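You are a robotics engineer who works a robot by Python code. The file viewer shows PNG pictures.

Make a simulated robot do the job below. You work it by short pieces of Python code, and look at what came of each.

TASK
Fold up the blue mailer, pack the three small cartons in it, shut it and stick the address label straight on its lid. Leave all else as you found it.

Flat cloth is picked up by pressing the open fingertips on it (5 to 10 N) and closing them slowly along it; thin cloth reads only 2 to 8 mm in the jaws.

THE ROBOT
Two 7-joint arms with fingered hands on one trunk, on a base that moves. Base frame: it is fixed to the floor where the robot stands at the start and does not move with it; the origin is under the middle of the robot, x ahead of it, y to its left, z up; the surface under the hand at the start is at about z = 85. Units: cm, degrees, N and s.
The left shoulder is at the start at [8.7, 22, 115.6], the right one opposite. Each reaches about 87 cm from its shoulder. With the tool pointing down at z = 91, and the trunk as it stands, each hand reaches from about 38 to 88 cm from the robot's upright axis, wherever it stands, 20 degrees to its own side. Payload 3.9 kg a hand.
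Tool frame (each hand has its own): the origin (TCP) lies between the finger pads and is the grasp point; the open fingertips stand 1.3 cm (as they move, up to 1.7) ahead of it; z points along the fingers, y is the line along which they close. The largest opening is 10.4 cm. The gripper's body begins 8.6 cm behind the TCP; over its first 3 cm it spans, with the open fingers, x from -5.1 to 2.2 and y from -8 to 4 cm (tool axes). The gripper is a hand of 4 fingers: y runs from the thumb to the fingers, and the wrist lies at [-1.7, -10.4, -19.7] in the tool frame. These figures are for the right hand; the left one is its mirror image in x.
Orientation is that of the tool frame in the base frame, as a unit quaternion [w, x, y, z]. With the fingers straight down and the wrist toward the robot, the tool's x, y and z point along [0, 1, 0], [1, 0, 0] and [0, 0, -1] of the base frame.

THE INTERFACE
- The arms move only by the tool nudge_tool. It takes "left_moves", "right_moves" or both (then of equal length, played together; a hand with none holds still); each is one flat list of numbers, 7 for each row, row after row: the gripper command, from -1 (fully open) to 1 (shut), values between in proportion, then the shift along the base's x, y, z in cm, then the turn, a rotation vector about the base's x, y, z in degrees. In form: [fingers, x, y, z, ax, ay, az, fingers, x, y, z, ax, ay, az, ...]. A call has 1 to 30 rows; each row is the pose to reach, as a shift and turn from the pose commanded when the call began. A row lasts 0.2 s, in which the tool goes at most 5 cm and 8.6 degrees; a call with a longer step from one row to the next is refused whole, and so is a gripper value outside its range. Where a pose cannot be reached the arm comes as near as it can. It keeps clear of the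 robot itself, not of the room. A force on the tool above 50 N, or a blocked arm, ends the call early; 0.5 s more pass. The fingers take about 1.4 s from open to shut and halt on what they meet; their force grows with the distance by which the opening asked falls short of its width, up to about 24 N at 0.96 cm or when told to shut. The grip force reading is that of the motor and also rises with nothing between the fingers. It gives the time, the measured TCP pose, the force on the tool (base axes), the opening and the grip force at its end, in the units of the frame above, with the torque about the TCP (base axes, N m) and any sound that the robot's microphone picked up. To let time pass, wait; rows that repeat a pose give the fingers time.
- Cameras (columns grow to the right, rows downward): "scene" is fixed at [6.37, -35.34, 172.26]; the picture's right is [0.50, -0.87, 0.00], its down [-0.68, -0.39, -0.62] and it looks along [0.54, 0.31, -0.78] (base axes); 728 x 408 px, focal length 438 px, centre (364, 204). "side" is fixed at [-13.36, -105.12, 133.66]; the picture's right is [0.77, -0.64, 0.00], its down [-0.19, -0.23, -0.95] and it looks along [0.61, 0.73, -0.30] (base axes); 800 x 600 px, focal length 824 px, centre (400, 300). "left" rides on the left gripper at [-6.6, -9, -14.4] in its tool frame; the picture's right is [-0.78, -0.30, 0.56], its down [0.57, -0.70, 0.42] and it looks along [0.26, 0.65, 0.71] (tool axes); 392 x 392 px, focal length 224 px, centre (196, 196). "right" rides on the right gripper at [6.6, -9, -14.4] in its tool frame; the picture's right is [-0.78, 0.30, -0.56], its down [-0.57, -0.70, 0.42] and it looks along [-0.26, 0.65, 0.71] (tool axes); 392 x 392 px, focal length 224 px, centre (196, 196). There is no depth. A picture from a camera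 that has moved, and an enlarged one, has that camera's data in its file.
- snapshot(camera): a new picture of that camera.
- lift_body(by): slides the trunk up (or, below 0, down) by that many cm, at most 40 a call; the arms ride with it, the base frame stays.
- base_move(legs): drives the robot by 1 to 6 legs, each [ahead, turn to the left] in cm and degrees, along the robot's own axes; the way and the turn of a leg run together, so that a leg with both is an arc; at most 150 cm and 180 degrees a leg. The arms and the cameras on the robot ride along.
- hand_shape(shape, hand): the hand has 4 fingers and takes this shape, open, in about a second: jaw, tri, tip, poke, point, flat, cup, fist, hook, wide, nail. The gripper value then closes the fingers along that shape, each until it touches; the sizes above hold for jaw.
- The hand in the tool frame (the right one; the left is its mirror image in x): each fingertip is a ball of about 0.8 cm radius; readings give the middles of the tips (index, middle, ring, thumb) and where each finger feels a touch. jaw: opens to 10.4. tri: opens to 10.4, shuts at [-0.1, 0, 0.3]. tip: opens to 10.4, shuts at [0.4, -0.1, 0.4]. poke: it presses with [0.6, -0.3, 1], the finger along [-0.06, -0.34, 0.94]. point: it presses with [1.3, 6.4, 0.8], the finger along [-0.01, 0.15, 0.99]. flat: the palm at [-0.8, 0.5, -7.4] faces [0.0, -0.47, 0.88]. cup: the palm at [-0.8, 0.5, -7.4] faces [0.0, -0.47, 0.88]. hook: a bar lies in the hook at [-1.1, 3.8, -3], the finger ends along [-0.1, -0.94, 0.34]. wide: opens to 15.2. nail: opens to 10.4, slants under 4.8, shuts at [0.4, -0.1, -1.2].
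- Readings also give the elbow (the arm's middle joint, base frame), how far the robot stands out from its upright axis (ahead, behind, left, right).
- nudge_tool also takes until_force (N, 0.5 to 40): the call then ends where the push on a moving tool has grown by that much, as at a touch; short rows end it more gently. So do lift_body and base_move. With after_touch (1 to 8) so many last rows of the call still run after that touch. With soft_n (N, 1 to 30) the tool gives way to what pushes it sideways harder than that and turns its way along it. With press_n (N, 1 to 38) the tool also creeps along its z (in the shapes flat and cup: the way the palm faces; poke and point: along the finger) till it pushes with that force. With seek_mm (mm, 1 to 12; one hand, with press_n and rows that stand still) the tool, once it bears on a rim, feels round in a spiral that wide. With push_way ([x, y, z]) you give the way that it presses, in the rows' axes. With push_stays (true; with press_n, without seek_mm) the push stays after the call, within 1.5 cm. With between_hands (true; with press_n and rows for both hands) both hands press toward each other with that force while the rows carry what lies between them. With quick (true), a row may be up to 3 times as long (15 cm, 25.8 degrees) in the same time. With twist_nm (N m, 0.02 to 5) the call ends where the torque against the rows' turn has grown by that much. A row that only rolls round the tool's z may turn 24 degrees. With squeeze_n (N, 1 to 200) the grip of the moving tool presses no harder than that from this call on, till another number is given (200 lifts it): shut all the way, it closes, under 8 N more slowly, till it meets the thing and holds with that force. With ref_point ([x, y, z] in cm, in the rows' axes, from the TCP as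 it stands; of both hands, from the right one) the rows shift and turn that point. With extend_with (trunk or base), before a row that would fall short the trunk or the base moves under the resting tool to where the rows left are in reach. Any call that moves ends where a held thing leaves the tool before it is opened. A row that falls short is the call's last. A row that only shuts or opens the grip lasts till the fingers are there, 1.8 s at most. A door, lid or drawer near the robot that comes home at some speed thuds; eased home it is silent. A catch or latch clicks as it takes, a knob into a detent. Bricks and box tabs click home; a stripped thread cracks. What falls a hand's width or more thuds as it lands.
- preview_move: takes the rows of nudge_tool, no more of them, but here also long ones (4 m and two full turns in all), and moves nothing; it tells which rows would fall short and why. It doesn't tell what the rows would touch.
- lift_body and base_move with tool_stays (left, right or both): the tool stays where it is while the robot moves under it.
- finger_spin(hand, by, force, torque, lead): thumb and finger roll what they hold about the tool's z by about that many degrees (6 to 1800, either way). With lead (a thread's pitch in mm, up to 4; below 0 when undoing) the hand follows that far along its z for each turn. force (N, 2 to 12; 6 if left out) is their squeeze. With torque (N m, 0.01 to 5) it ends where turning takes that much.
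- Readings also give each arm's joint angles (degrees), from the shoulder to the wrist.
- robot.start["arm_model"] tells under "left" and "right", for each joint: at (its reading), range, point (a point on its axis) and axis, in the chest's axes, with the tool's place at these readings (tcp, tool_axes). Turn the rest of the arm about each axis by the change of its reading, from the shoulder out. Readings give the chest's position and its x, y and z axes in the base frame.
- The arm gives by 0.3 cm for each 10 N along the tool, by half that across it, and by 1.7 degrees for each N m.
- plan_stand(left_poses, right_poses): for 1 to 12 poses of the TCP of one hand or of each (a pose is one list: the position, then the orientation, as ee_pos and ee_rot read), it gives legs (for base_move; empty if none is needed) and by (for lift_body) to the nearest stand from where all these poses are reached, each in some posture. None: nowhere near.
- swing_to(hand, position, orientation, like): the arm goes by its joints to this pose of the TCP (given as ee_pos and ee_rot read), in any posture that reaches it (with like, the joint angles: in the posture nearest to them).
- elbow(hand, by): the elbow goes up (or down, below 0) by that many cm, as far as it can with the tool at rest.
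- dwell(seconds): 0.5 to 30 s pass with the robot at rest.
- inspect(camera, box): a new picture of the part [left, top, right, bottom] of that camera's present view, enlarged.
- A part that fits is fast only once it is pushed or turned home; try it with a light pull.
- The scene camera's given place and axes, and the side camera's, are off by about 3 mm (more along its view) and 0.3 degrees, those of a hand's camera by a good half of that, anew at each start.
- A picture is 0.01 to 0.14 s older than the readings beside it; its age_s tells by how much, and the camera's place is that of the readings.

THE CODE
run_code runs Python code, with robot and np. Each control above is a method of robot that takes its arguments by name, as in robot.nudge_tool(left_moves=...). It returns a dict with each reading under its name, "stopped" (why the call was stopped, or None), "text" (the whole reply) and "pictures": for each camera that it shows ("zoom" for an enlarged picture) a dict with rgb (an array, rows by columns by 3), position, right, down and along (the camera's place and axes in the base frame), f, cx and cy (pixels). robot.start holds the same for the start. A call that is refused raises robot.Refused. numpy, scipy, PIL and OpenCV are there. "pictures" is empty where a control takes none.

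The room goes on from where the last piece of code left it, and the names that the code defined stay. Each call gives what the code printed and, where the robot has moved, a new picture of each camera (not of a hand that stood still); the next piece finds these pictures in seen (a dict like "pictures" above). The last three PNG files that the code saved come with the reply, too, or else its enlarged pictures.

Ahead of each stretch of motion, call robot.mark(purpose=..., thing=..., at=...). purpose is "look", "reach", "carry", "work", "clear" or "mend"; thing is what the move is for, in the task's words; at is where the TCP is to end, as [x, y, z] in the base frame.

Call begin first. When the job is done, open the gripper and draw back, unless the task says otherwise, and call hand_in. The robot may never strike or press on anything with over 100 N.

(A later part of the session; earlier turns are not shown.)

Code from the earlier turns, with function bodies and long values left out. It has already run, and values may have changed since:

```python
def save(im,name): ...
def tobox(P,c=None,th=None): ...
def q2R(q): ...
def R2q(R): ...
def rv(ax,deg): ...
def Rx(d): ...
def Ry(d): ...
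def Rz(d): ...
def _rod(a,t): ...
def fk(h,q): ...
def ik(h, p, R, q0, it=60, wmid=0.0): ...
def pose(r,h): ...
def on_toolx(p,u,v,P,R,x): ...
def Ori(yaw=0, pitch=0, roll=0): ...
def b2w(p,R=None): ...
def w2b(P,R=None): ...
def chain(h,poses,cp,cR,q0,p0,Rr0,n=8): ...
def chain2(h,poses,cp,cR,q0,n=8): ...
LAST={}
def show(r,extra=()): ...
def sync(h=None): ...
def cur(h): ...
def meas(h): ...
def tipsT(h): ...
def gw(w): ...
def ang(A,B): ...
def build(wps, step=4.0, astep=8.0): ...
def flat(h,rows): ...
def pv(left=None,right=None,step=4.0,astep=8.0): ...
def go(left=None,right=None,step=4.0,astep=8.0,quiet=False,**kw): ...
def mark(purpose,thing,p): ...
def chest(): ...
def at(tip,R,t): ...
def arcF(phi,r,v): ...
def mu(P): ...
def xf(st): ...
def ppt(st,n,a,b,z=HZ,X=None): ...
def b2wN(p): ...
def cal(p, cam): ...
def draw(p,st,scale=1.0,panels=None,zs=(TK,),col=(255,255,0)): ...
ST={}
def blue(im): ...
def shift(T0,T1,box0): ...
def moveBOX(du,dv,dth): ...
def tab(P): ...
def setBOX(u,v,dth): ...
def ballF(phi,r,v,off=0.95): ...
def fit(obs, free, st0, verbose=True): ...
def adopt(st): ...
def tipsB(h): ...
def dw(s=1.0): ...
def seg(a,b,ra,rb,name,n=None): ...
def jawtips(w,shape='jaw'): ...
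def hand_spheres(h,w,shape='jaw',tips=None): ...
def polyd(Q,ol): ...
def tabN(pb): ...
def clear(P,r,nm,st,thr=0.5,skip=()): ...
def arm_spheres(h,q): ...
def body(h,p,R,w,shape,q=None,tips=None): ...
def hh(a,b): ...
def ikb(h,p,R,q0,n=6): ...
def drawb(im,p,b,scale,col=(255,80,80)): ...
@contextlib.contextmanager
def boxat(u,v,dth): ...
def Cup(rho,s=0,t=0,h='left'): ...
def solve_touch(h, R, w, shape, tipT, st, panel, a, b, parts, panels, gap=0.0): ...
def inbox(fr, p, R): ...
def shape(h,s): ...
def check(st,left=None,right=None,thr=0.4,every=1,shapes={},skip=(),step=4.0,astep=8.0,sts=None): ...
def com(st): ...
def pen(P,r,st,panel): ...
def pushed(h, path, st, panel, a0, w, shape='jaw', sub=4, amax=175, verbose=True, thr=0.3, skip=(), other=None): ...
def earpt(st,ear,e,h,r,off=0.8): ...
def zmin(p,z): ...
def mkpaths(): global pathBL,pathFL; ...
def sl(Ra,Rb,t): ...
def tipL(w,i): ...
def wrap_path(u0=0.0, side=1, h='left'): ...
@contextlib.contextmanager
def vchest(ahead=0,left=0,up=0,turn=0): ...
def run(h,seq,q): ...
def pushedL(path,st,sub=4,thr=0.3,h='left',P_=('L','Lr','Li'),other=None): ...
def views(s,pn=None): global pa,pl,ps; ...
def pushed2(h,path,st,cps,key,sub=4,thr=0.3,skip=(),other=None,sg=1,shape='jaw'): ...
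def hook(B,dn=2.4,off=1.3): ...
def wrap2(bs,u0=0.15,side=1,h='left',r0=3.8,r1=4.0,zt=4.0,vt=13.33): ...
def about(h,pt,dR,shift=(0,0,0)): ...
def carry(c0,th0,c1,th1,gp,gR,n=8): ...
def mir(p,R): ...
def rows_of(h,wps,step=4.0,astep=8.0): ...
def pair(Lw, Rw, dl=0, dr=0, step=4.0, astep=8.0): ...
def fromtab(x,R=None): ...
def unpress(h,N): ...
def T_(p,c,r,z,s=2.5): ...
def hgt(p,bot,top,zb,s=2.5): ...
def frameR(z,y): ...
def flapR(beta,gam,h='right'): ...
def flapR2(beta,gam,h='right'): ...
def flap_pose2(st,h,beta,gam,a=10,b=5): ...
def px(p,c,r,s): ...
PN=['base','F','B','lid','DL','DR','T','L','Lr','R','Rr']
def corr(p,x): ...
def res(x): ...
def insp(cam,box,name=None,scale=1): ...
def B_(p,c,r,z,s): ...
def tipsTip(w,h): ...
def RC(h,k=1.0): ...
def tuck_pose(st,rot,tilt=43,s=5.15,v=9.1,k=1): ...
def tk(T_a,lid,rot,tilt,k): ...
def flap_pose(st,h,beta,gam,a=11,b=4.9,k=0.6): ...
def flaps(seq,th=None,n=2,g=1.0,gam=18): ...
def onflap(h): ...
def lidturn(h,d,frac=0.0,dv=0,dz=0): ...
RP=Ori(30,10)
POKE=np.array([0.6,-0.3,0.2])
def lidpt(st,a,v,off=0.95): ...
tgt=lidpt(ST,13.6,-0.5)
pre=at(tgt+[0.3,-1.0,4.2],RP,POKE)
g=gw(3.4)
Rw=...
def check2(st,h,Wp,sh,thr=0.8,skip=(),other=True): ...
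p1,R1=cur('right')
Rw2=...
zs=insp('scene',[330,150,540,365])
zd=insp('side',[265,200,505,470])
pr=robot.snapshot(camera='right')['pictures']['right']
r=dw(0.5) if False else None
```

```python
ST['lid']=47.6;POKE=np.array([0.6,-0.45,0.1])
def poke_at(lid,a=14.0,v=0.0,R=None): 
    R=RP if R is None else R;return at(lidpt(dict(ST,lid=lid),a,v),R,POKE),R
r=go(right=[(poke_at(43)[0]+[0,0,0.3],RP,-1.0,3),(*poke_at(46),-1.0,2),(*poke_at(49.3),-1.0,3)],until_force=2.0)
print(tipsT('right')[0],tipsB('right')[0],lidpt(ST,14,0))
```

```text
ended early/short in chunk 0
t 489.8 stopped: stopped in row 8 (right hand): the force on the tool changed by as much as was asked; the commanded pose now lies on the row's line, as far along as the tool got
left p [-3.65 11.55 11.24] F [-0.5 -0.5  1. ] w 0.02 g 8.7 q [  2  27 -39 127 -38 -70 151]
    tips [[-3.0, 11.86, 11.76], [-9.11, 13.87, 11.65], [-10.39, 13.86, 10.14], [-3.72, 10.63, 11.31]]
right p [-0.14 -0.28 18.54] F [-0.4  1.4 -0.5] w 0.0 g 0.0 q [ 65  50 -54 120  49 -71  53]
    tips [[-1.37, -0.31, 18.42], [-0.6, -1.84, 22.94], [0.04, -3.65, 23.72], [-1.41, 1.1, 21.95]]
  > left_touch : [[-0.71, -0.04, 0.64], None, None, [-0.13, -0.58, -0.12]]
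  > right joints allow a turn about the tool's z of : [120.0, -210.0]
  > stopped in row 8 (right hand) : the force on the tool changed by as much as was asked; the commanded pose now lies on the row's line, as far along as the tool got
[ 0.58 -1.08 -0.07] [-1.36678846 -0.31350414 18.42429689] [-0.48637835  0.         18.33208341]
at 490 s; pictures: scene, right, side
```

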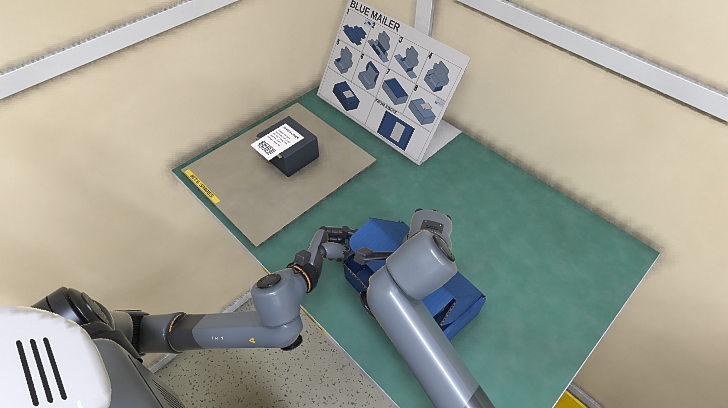

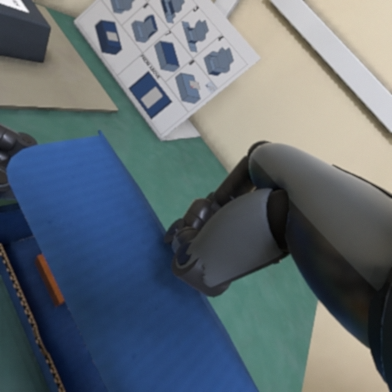

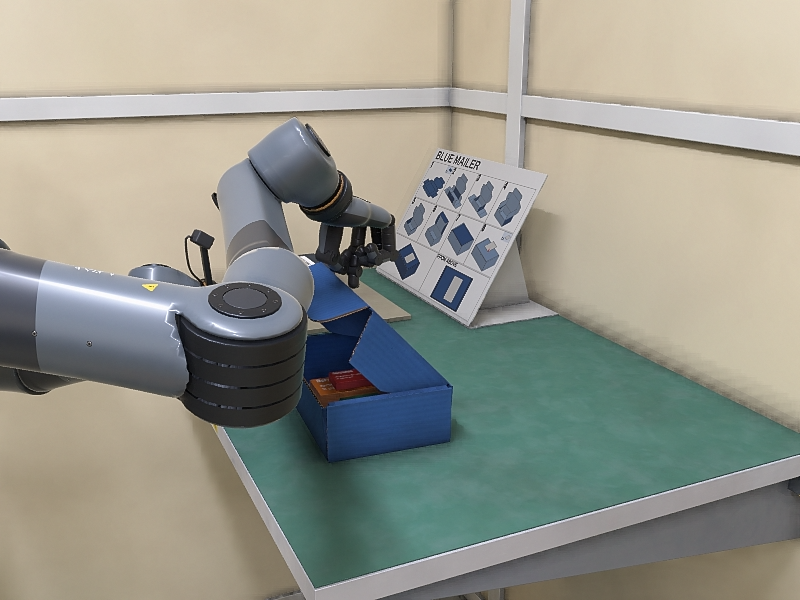

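```python
st1=dict(ST,du=-0.7,dth=-3,lid=48)
zs=insp('scene',[330,190,500,350]);save(draw(zs,st1,2.4,PN)[:, 350:1400],'a.png')
zd=insp('side',[280,240,480,470]);save(draw(zd,st1,1.7,PN),'c.png')
pl=robot.snapshot(camera='left')['pictures']['left'];pr=robot.snapshot(camera='right')['pictures']['right']
save(np.hstack([draw(pl,st1,3,PN)[376:1176,200:1176],draw(pr,st1,3,PN)[376:1176,0:850]]),'b.png')
```

```text
at 490 s; pictures: a.png, c.png, b.png
```

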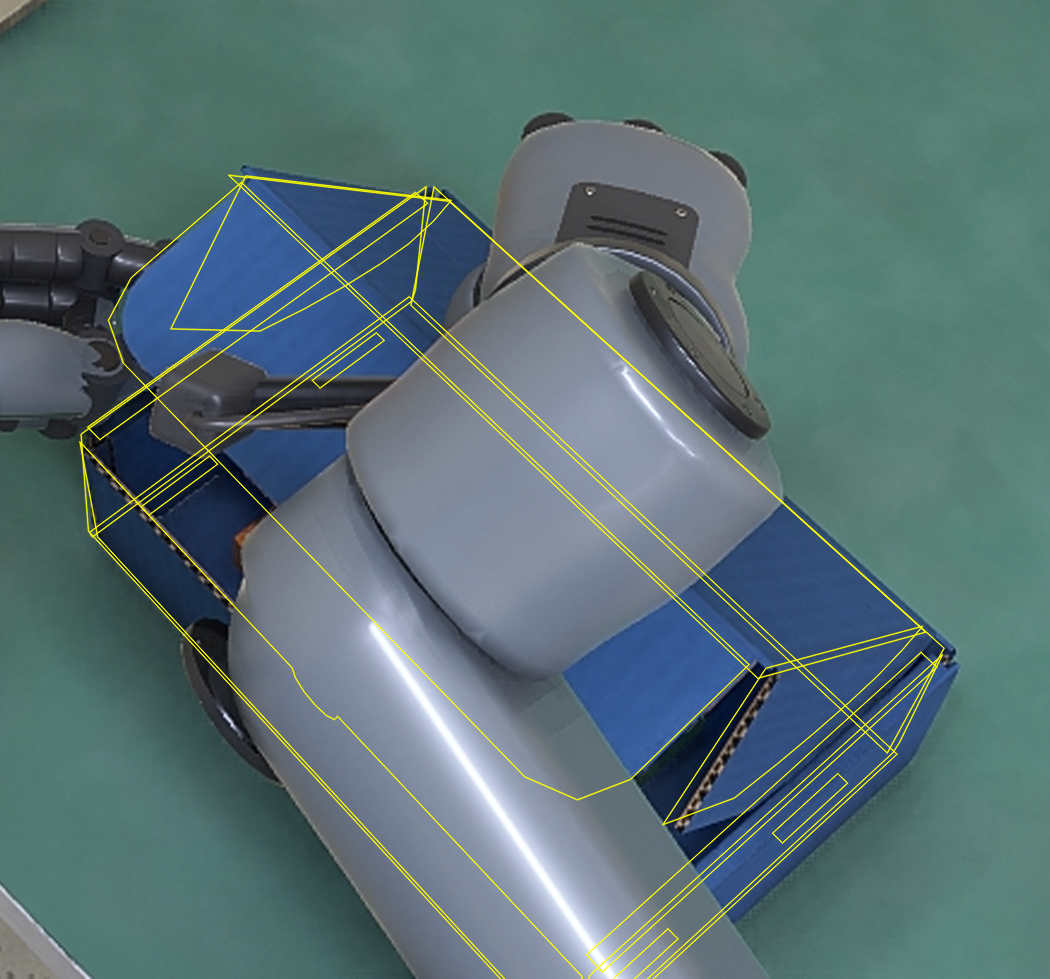

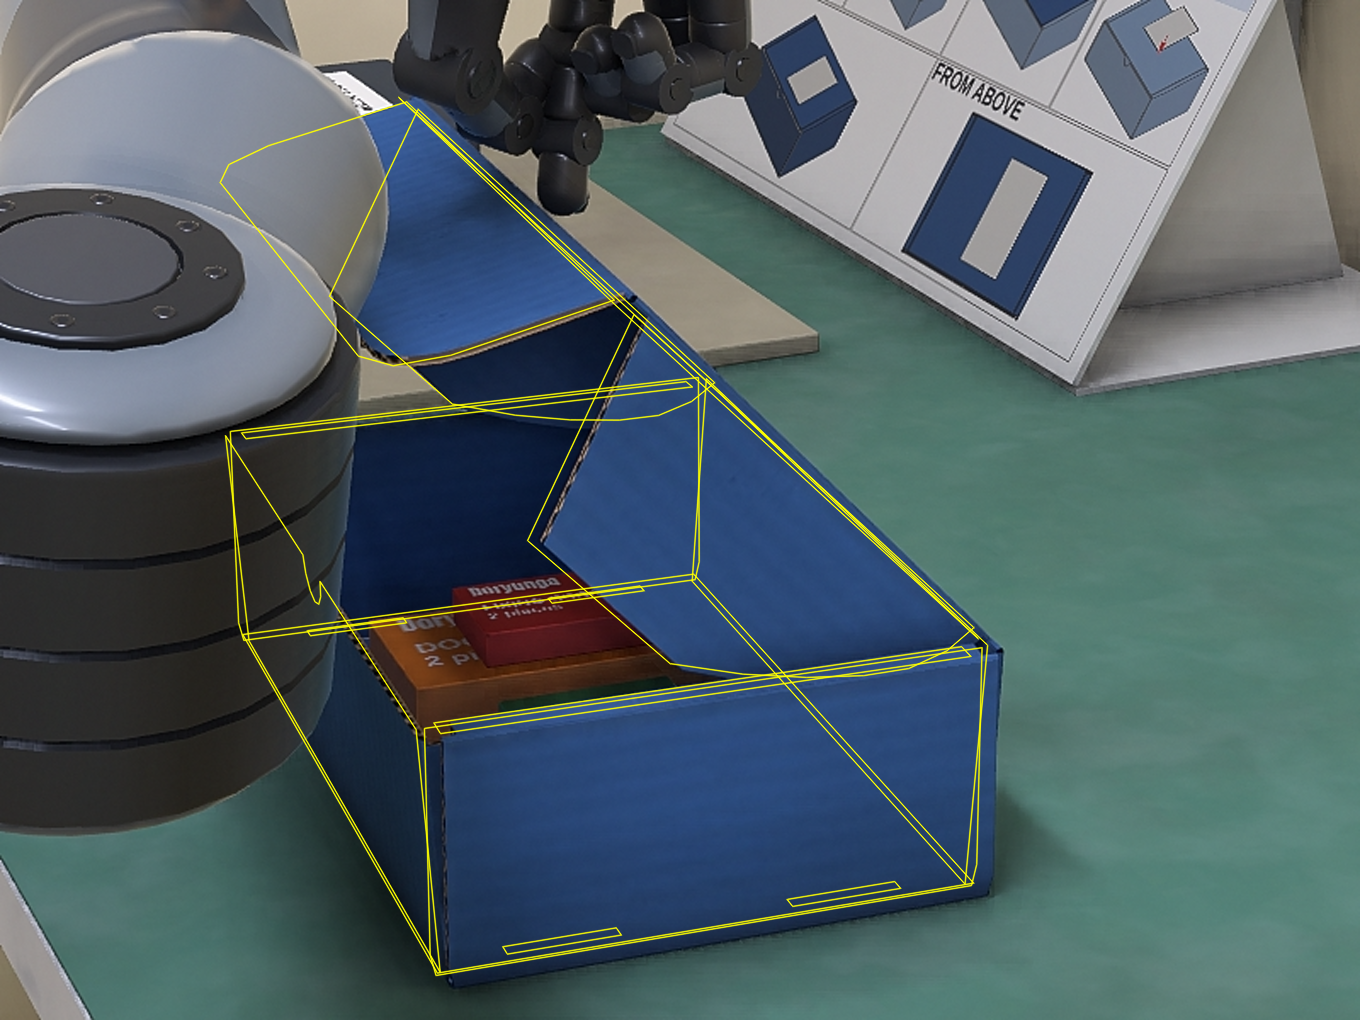

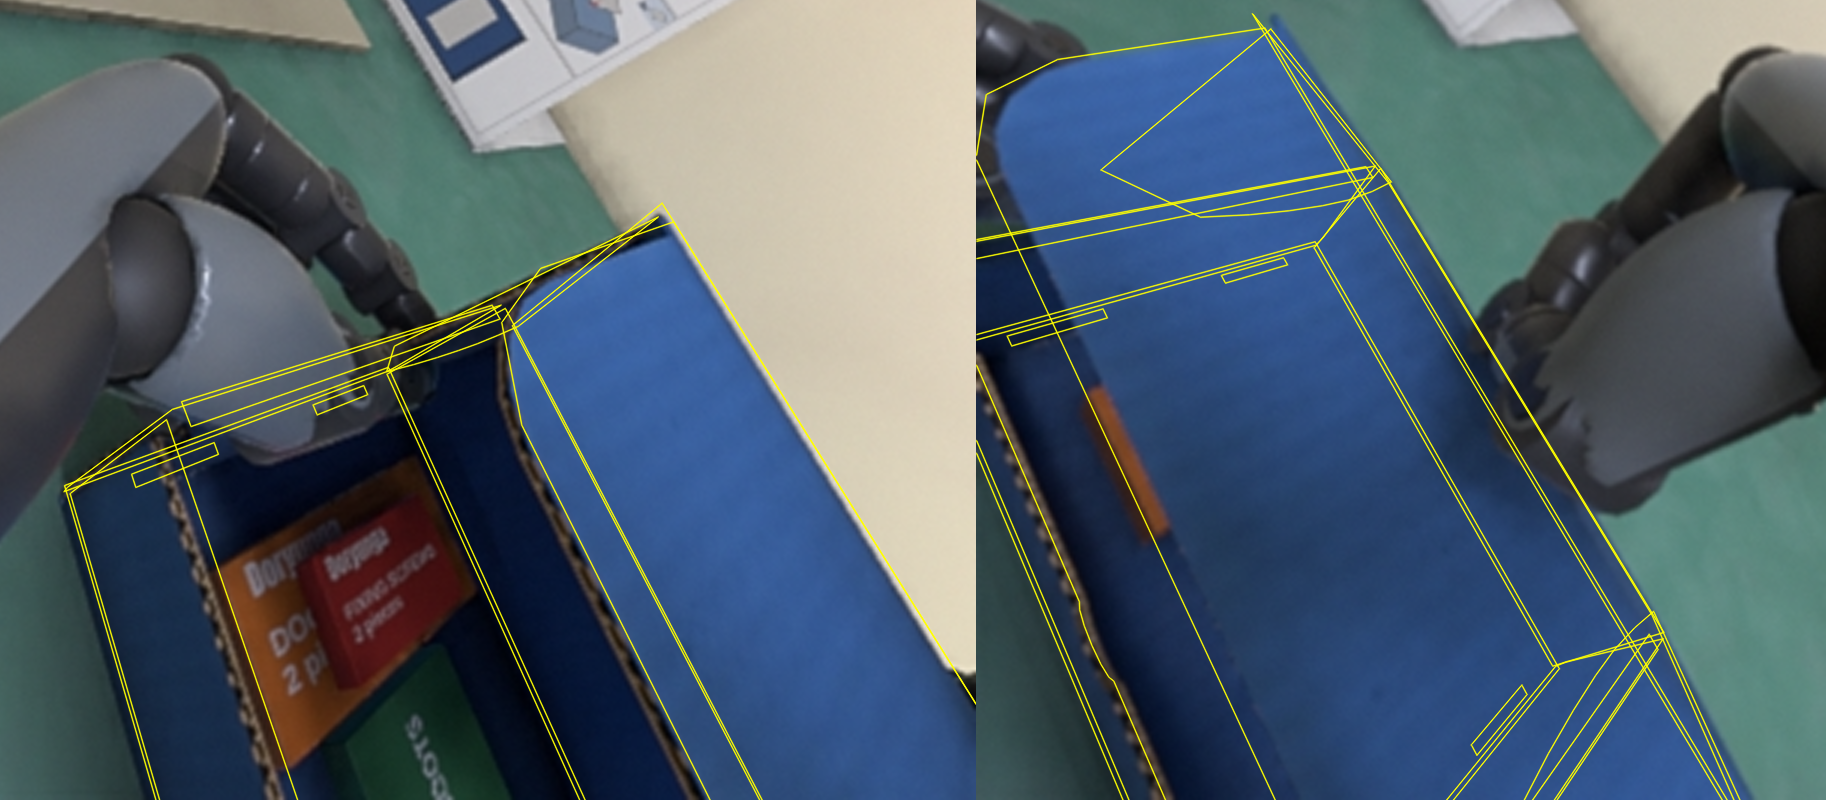

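```python
obs=[(zs,2.4,430,450,'F',-15.3,12.08,0.15),(zs,2.4,1122,665,'lid',30.85,-11.3,0.0),(zs,2.4,593,166,'lid',30.85,11.3,0.0),(zs,2.4,1029,828,'DR',27.95,-17.7,0.15),(zs,2.4,1306,656,'B',15.35,-12.08,0.0),(zd,1.7,454,988,'base',-8.05,-12.5,0.05),(zd,1.7,991,895,'base',8.05,-12.5,0.05),(zd,1.7,636,297,'lid',30.85,-11.3,0.0),(zd,1.7,1002,650,'B',15.35,-12.08,0.0),(zd,1.7,542,542,'DR',27.95,-17.7,0.15),(zd,1.7,428,741,'F',-15.3,-12.08,0.0),(pl,3,862,592,'lid',30.85,11.3,0.0),(pl,3,357,806,'F',-15.3,12.08,0.15),(pr,3,300,390,'lid',30.85,11.3,0.0),(zd,1.7,380,355,'T',37.55,-8.8,0.15)]
st=fit(obs,['du','dv','dth','lid','DR','T'],st1);adopt(st)
def onp(P,n):
    R,t=xf(ST)[n];return ((np.asarray(P)-t)@R).round(2)
print('finger on lid',onp(tipsB('right')[0],'lid')-[15.35,0,0],'left pinch',onflap('left').tolist())
print(cur('right')[0],meas('right')[0],LAST['right_width'])
```

```text
{'du': -0.57, 'dv': -0.23, 'dth': -2.43, 'lid': 47.67, 'DR': 89.25, 'T': 60.81} res [0.09 0.22 0.13 0.03 0.49 0.17 0.07 0.05 0.21 0.01 0.31 0.52 0.23 0.12 0.21]
box in table frame [-2.58  3.97] -3.8 robot in box frame [-57.5  -4.9  29.5]
finger on lid [14.28 -0.12 -0.66] left pinch [[10.93, 5.36, -0.59], [11.07, 6.12, 0.69]]
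[ 0.42579852 -0.02940254 18.54      ] [ 0.42579852 -0.02940254 18.54      ] 0.0
at 490 s; pictures: none, as the robot has not moved
```

```python
POKE=tipsT('right')[0].copy()
def tpt(st,s,v,off=0.95): return ppt(st,'T',30.85+s,v,0.15-off)
LT=np.array([[-0.62,0.35,0.42],[1.11,-0.36,-4.19],[2.97,-0.69,-4.91],[-0.1,-1.0,0.25]])
def push_at(st,s,v,R):
    n=-xf(st)['T'][0][:,2];i=0 if (R@LT[0])@n<(R@LT[3])@n else 3
    return at(tpt(st,s,v),R,LT[i]),R
seq=[(60,60,4.8),(60,90,4.8),(60,116,4.8),(70,112,4.2),(76,106,3.1)]
qL=np.array(LAST['left_joint angles']);qR=np.array(LAST['right_joint angles']);R_now=cur('left')[1]
RBs=[]
for lid,T_a,s in seq:
    p,R=poke_at(lid,14.0);qR_=ikb('right',p,R,qR)[0];RBs.append(body('right',p,R,0,'poke',qR_,tipsT('right')))
out=[]
for yaw in(-20,0,20,35):
  for pitch in(45,60):
    for roll in(0,-25):
        R=Ori(yaw,pitch,roll);q=qL.copy();mj=0;mc=9;mh=9;me=0;w=None
        for (lid,T_a,s),RB in zip(seq,RBs):
            st=dict(ST,lid=lid,T=T_a);p,_=push_at(st,s,1.5,R);q,ep,er=ikb('left',p,R,q);b=body('left',p,R,0,'tip',q,LT)
            c={k:v for k,v in clear(*b,st,3).items() if not(k[0] in('index3','thumb3','index2','thumb2') and k[1] in('T','lid'))}
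            if c and min(c.values())<mc: mc=min(c.values());w=min(c,key=c.get)
            mj=max(mj,q[3]);mh=min(mh,hh(b,RB)[0]);me=max(me,ep)
        print(yaw,pitch,roll,'turn',round(ang(R,R_now)),'j4',round(mj),'ep',round(me,1),'clear',mc,w,'hands',mh,q.round())
```

```text
-20 45 0 turn 103 j4 141 ep 0.0 clear -0.4 ('ring1', 'lid') hands 2.3 [ 10.  49. -49. 132. -35. -42.  74.]
-20 45 -25 turn 82 j4 139 ep 0.0 clear -0.9 ('ring1', 'T') hands 2.6 [  1.  45. -42. 129. -32. -30.  91.]
-20 60 0 turn 101 j4 133 ep 0.0 clear -0.2 ('thumb3', 'F') hands 2.9 [ -2.  41. -40. 121. -77. -25. 104.]
-20 60 -25 turn 78 j4 131 ep 0.0 clear -0.3 ('ring1', 'T') hands 3.0 [-15.  20. -28. 119. -83.  -8. 118.]
0 45 0 turn 95 j4 135 ep 0.0 clear 0.1 ('thumb3', 'F') hands 1.9 [  7.  30. -54. 128. -49. -65.  69.]
0 45 -25 turn 72 j4 136 ep 0.0 clear 0.0 ('thumb3', 'F') hands 2.7 [  1.  31. -49. 128. -50. -54.  94.]
0 60 0 turn 95 j4 129 ep 0.0 clear -0.1 ('thumb3', 'F') hands 2.8 [  5.  33. -54. 120. -73. -57.  90.]
0 60 -25 turn 71 j4 128 ep 0.0 clear -0.2 ('thumb3', 'F') hands 3.0 [ -0.  30. -51. 118. -77. -55. 115.]
20 45 0 turn 90 j4 121 ep 0.0 clear 0.2 ('thumb3', 'F') hands 1.0 [  6.  10. -55. 116. -66. -80.  67.]
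20 45 -25 turn 66 j4 126 ep 0.0 clear 0.0 ('thumb3', 'F') hands 2.8 [  2.  15. -54. 119. -66. -74.  95.]
20 60 0 turn 93 j4 118 ep 0.0 clear -0.1 ('thumb3', 'F') hands 2.5 [  7.  17. -57. 110. -81. -77.  82.]
20 60 -25 turn 69 j4 118 ep 0.0 clear -0.3 ('thumb3', 'F') hands 3.0 [  4.  15. -56. 108. -83. -77. 109.]
35 45 0 turn 88 j4 110 ep 0.0 clear 0.2 ('thumb3', 'F') hands 0.2 [  8.  -2. -53. 104. -76. -91.  70.]
35 45 -25 turn 64 j4 115 ep 0.0 clear 0.0 ('thumb3', 'F') hands 0.7 [  4.   3. -54. 108. -76. -86.  96.]
35 60 0 turn 93 j4 106 ep 0.0 clear -0.1 ('thumb3', 'F') hands 1.8 [  8.   3. -55.  98. -89. -88.  80.]
35 60 -25 turn 71 j4 107 ep 0.0 clear -0.2 ('thumb3', 'F') hands 2.9 [  5.   2. -54.  97. -91. -89. 107.]
at 490 s; pictures: none, as the robot has not moved
```

```python
RT=Ori(8,52,-18);p0,R0_=cur('left');g=gw(3.4);print(p0,meas('left')[0])
stA=dict(ST,lid=57,T=60)
pA,_=push_at(stA,4.8,1.5,RT);print(pA)
Lw=[(p0+[0,0.1,0.15],R0_,gw(1.7),1),(p0+[-0.3,0.1,0.4],R0_,g,3),(p0+[-3.5,0.4,0.9],R0_,g,2),(p0+[-3.7,3.8,1.0],R0_,g,2),(np.array([-5,17.5,14.5]),sl(R0_,RT,0.05),g,2),(np.array([-4.5,16,20]),sl(R0_,RT,0.35),gw(1.5),4),(np.array([-7,9,20]),sl(R0_,RT,0.75),1.0,4),(pA+[-0.5,1,2.2],RT,1.0,3)]
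for s_ in (dict(ST,lid=49.5),): check2(s_,'left',Lw[:5],'tip')
check2(stA,'left',Lw,'tip',thr=0.5) if False else None
rows=build({'left':Lw},4,8)['left'];q=np.array(LAST['left_joint angles'])
for i,(P,Q,g_) in enumerate(rows):
    p,R=w2b(P,Q);q,ep,er=ikb('left',p,R,q);lid=np.interp(i,[0,3,9,16],[47.7,49.5,49.5,57]);w=10.4*(1-g_)/2
    b=body('left',p,R,w,'tip',q,tipsTip(w,'left'));pp,RR_=poke_at(lid,14.2);rb=body('right',pp,RR_,0,'poke',np.array(LAST['right_joint angles']),tipsT('right'))
    if i>7: print(i,p.round(1),q.round(),round(ep,1),clear(*b,dict(ST,lid=lid),1.2),hh(b,rb))
Rw=[(*poke_at(49.5,14.2),-1.0,4),(*poke_at(49.5,14.2),-1.0,6),(*poke_at(53,14.2),-1.0,3),(*poke_at(57,14.2),-1.0,4)]
W=pair(Lw,Rw);r=pv(**W)
```

```text
[-3.41003584 11.57498352 11.15612653] [-3.57759183 11.63285134 11.24      ]
[-8.32921247  1.94068463 16.73694275]
0 [-3.4 11.7 11.3] {('thumb2', 'DL'): 0.8, ('index3', 'DL'): 0.7, ('thumb3', 'DL'): 0.4, ('ring3', 'L'): 0.5, ('ring2', 'L'): 0.5, ('ring3', 'Lr'): 0.5, ('ring2', 'Lr'): 0.5} (9.0, 'camera', 'camera')  [ -4.  15. -34. 126. -41. -64. 140.]
1 [-3.5 11.7 11.4] {('thumb3', 'DL'): 0.7, ('ring3', 'L'): 0.6, ('ring2', 'L'): 0.6, ('ring3', 'Lr'): 0.5, ('ring2', 'Lr'): 0.5} (9.0, 'camera', 'camera')  [ -7.   8. -32. 126. -43. -60. 134.]
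2 [-3.6 11.7 11.5] {('ring3', 'L'): 0.6, ('ring2', 'L'): 0.6, ('ring3', 'Lr'): 0.6, ('ring2', 'Lr'): 0.6} (9.0, 'camera', 'camera')  [ -9.   4. -31. 126. -44. -59. 131.]
3 [-3.7 11.7 11.6] {('ring3', 'L'): 0.7, ('ring2', 'L'): 0.7, ('ring3', 'Lr'): 0.6, ('ring2', 'Lr'): 0.6} (8.9, 'camera', 'camera')  [ -9.   4. -31. 126. -44. -59. 130.]
end [-10.   8. -23. 135. -33. -60. 119.]
8 [-6.1 16.4 13.3] [-13.   7. -26. 135. -36. -58. 122.] 0.0 {} (11.9, 'camera', 'camera')
9 [-5.  17.5 14.5] [-10.   8. -23. 135. -33. -60. 119.] 0.0 {} (11.8, 'camera', 'camera')
10 [-4.9 17.1 15.9] [ -8.  10. -24. 136. -34. -62. 115.] 0.0 {} (10.3, 'camera', 'camera')
11 [-4.8 16.7 17.2] [ -5.  12. -24. 136. -34. -64. 111.] 0.0 {} (9.0, 'camera', 'camera')
12 [-4.6 16.4 18.6] [ -2.  13. -25. 137. -34. -66. 107.] 0.0 {} (7.8, 'camera', 'camera')
13 [-4.5 16.  20. ] [  0.  15. -25. 137. -34. -68. 103.] 0.0 {} (6.7, 'camera', 'camera')
14 [-5.1 14.2 20. ] [  0.  17. -29. 137. -38. -68.  99.] 0.0 {} (4.9, 'camera', 'camera')
15 [-5.8 12.5 20. ] [  1.  18. -32. 137. -41. -68.  95.] 0.0 {} (3.7, 'camera', 'camera')
16 [-6.4 10.7 20. ] [  2.  19. -36. 137. -45. -68.  91.] 0.0 {} (3.4, 'camera', 'camera')
17 [-7.  9. 20.] [  3.  20. -39. 137. -48. -69.  87.] 0.0 {} (4.1, 'camera', 'camera')
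18 [-7.6  7.  19.6] [  5.  20. -43. 136. -51. -70.  83.] 0.0 {} (5.2, 'palm', 'camera')
19 [-8.2  5.  19.3] [  6.  20. -47. 135. -54. -71.  80.] 0.0 {} (3.7, 'palm', 'camera')
20 [-8.8  2.9 18.9] [  8.  20. -51. 133. -56. -72.  76.] 0.0 {} (2.3, 'palm', 'camera')
21 rows: every row is in reach
at 490 s; pictures: scene, side
```

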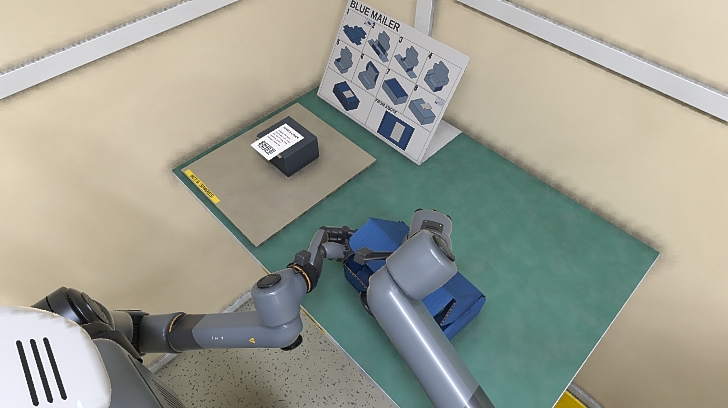

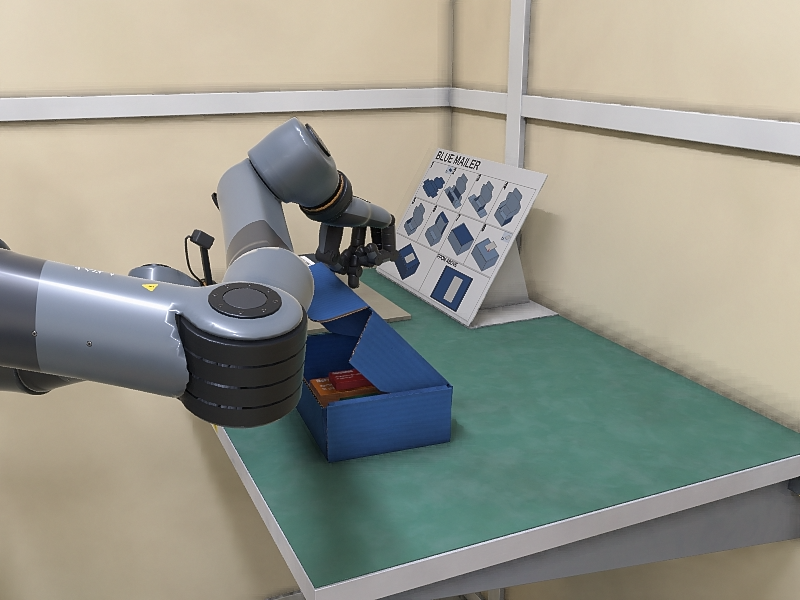

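```python
mark('reach','lid tuck of the blue mailer',pA)
r=go(**pair(Lw[:2],[(*poke_at(48.2,14.2),-1.0,1),(*poke_at(49.8,14.2),-1.0,3)]))
zd=insp('side',[280,240,480,470]);save(draw(zd,dict(ST,lid=49.8),1.7,PN),'c.png')
```

```text
t 491.1 stopped: None
left p [-3.7  11.8  11.66] F [-0.3 -0.2 -0.3] w 3.03 g 0.1 q [  1  27 -39 128 -37 -70 150]
    tips [[-2.13, 13.77, 11.92], [-8.52, 13.48, 11.92], [-9.75, 13.17, 10.35], [-4.4, 9.33, 12.1]]
right p [ 0.26 -0.04 18.37] F [ 1.7 -0.8  1.3] w 0.0 g 0.1 q [ 65  50 -55 120  46 -73  56]
    tips [[-0.72, 0.05, 18.25], [-0.22, -1.61, 22.77], [0.4, -3.42, 23.54], [-0.99, 1.35, 21.75]]
  > right_touch : [[0.81, -1.36, 0.33], None, None, None]
  > left joints allow a turn about the tool's z of : [190.0, -70.0]
  > right joints allow a turn about the tool's z of : [120.0, -210.0]
at 491 s; pictures: scene, left, side, c.png
```

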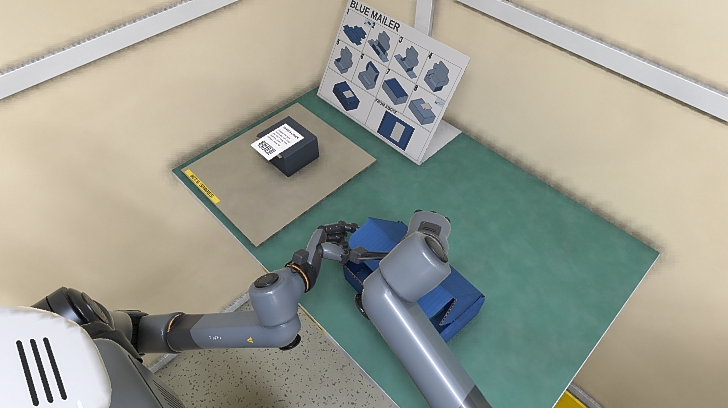

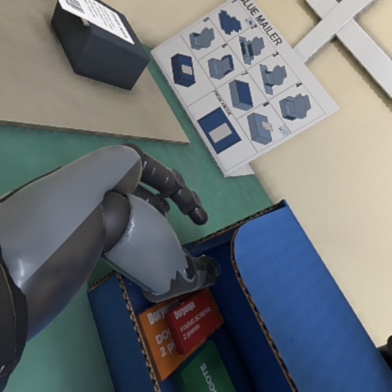

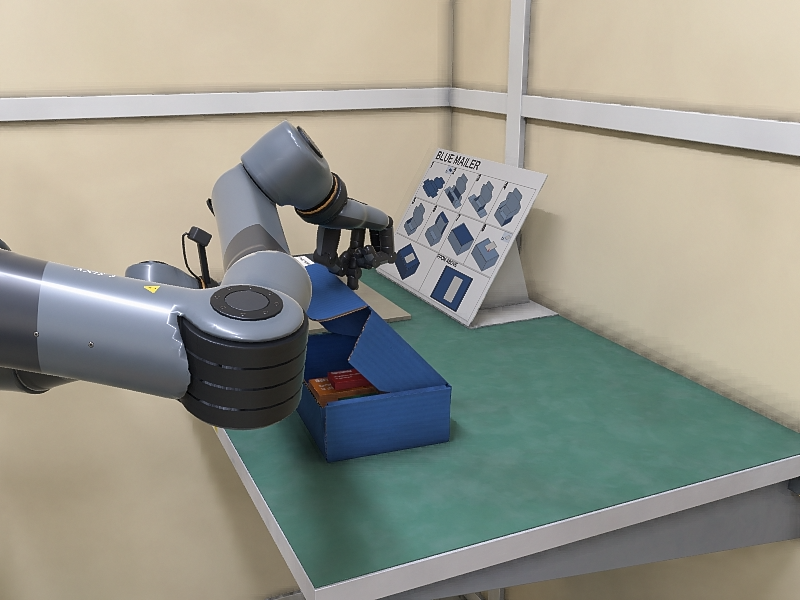

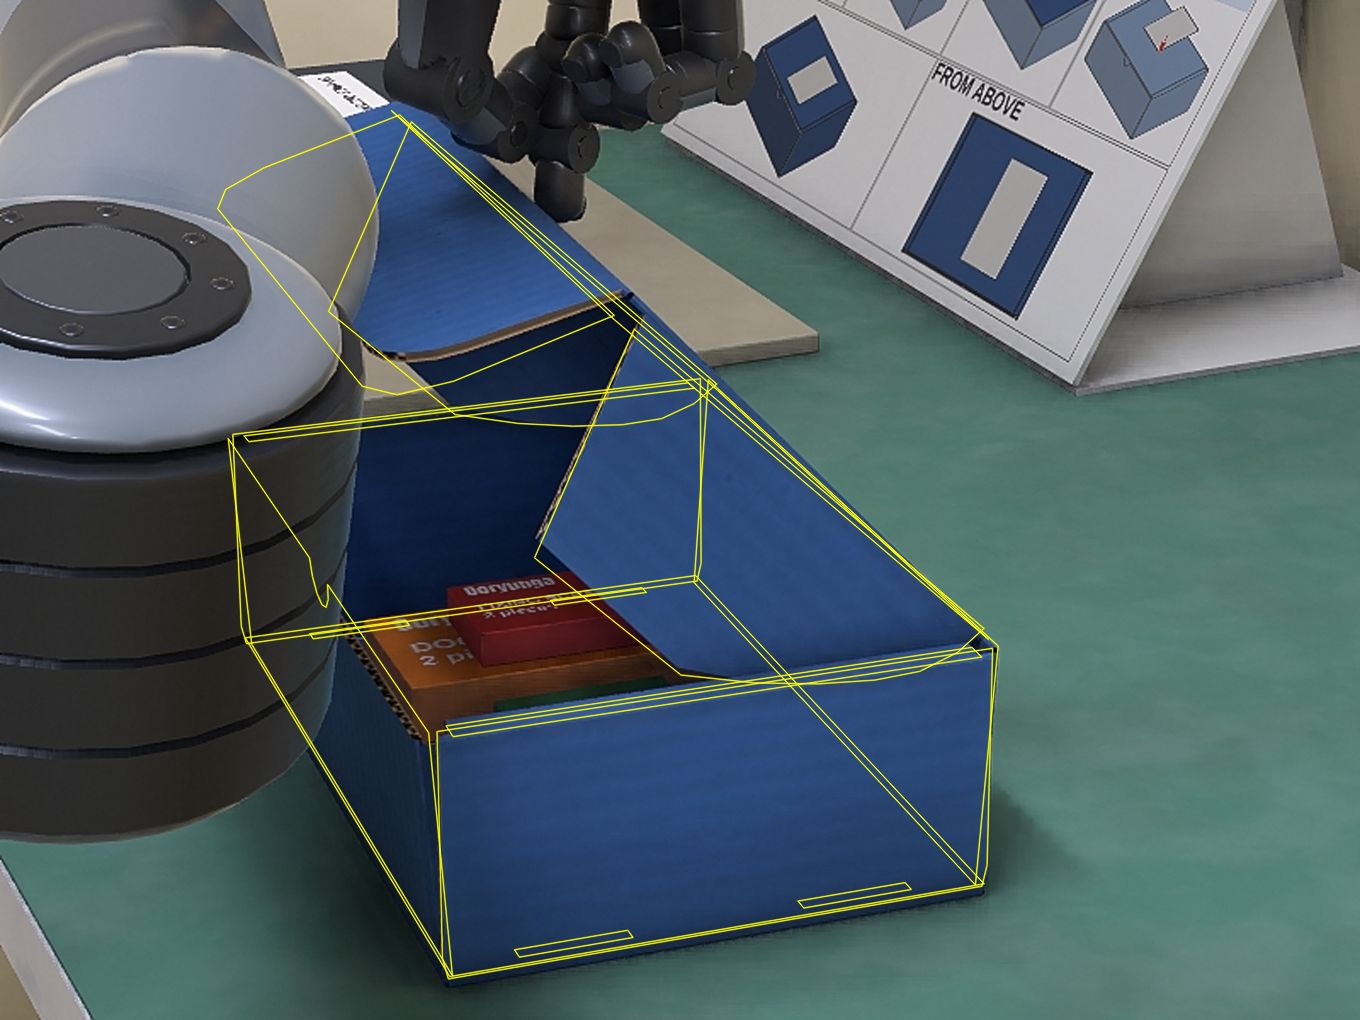

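```python
moveBOX(-0.25,0,0);ST['lid']=47.3;POKE=tipsT('right')[0].copy()
print('finger',onp(tipsB('right')[0],'lid')-[15.35,0,0],cur('right')[0],meas('right')[0])
def poke_at(lid,a=14.0,v=0.0,R=None,off=0.7): 
    R=RP if R is None else R;return at(lidpt(dict(ST,lid=lid),a,v,off),R,POKE),R
RP2=Ori(50,4);p1,R1=cur('left')
stA=dict(ST,lid=57,T=60);pA,_=push_at(stA,4.8,1.5,RT)
Lw=[(p1+[-3.5,0.3,0.5],R1,g,2),(p1+[-3.7,3.7,0.6],R1,g,2),(np.array([-5,17.5,14.5]),sl(R1,RT,0.05),g,2),(np.array([-4.5,16,20]),sl(R1,RT,0.35),gw(1.5),4),(np.array([-7,9,20]),sl(R1,RT,0.75),1.0,4),(pA+[-0.5,0.7,1.8],RT,1.0,3)]
pc,Rc=cur('right');a0=float(onp(tipsB('right')[0],'lid')[0]-15.35)
Rw=[(pc,Rc,-1.0,5),(*poke_at(51,a0-0.15,0,sl(RP,RP2,0.3)),-1.0,3),(*poke_at(54,a0-0.3,0,sl(RP,RP2,0.65)),-1.0,3),(*poke_at(57.5,a0-0.4,0,RP2),-1.0,3)]
W=pair(Lw,Rw);r=pv(**W)
if 'short' not in r['text']: r=go(**W,squeeze_n=10)
zd=insp('side',[280,240,480,470]);save(draw(zd,stA,1.7,PN),'c.png')
zs=insp('scene',[330,190,500,350]);save(draw(zs,stA,2.4,PN)[:, 350:1400],'a.png')
pl=robot.snapshot(camera='left')['pictures']['left'];pr=robot.snapshot(camera='right')['pictures']['right']
save(np.hstack([draw(pl,stA,3,PN)[376:1176,200:1176],draw(pr,stA,3,PN)[376:1176,0:850]]),'b.png')
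```

```text
finger [13.93  0.05 -0.68] [ 0.43396785  0.03557914 18.23838037] [ 0.50826644 -0.03514726 18.37      ]
17 rows: every row is in reach
t 495.1 stopped: None
left p [-9.    2.76 18.64] F [-0.2  0.6 -0.1] w 0.02 g 10.5 q [ 27  38 -63 135 -46 -89  93]
    tips [[-8.46, 2.11, 18.74], [-13.33, 4.12, 20.99], [-14.57, 5.89, 20.61], [-9.14, 2.8, 18.02]]
right p [-1.14  0.32 16.35] F [ 0.5 -0.8  2.3] w 0.0 g 0.1 q [ 65  51 -53 117  64 -66  32]
    tips [[-1.72, 0.65, 16.07], [-0.75, -0.95, 20.85], [0.51, -2.38, 21.66], [-1.99, 0.18, 20.31]]
  > right_touch : [[1.14, -0.05, 1.14], None, None, None]
  > left joints allow a turn about the tool's z of : [140.0, -60.0]
  > right joints allow a turn about the tool's z of : [160.0, -190.0]
at 495 s; pictures: scene, right, left, side, c.png, a.png, b.png
```

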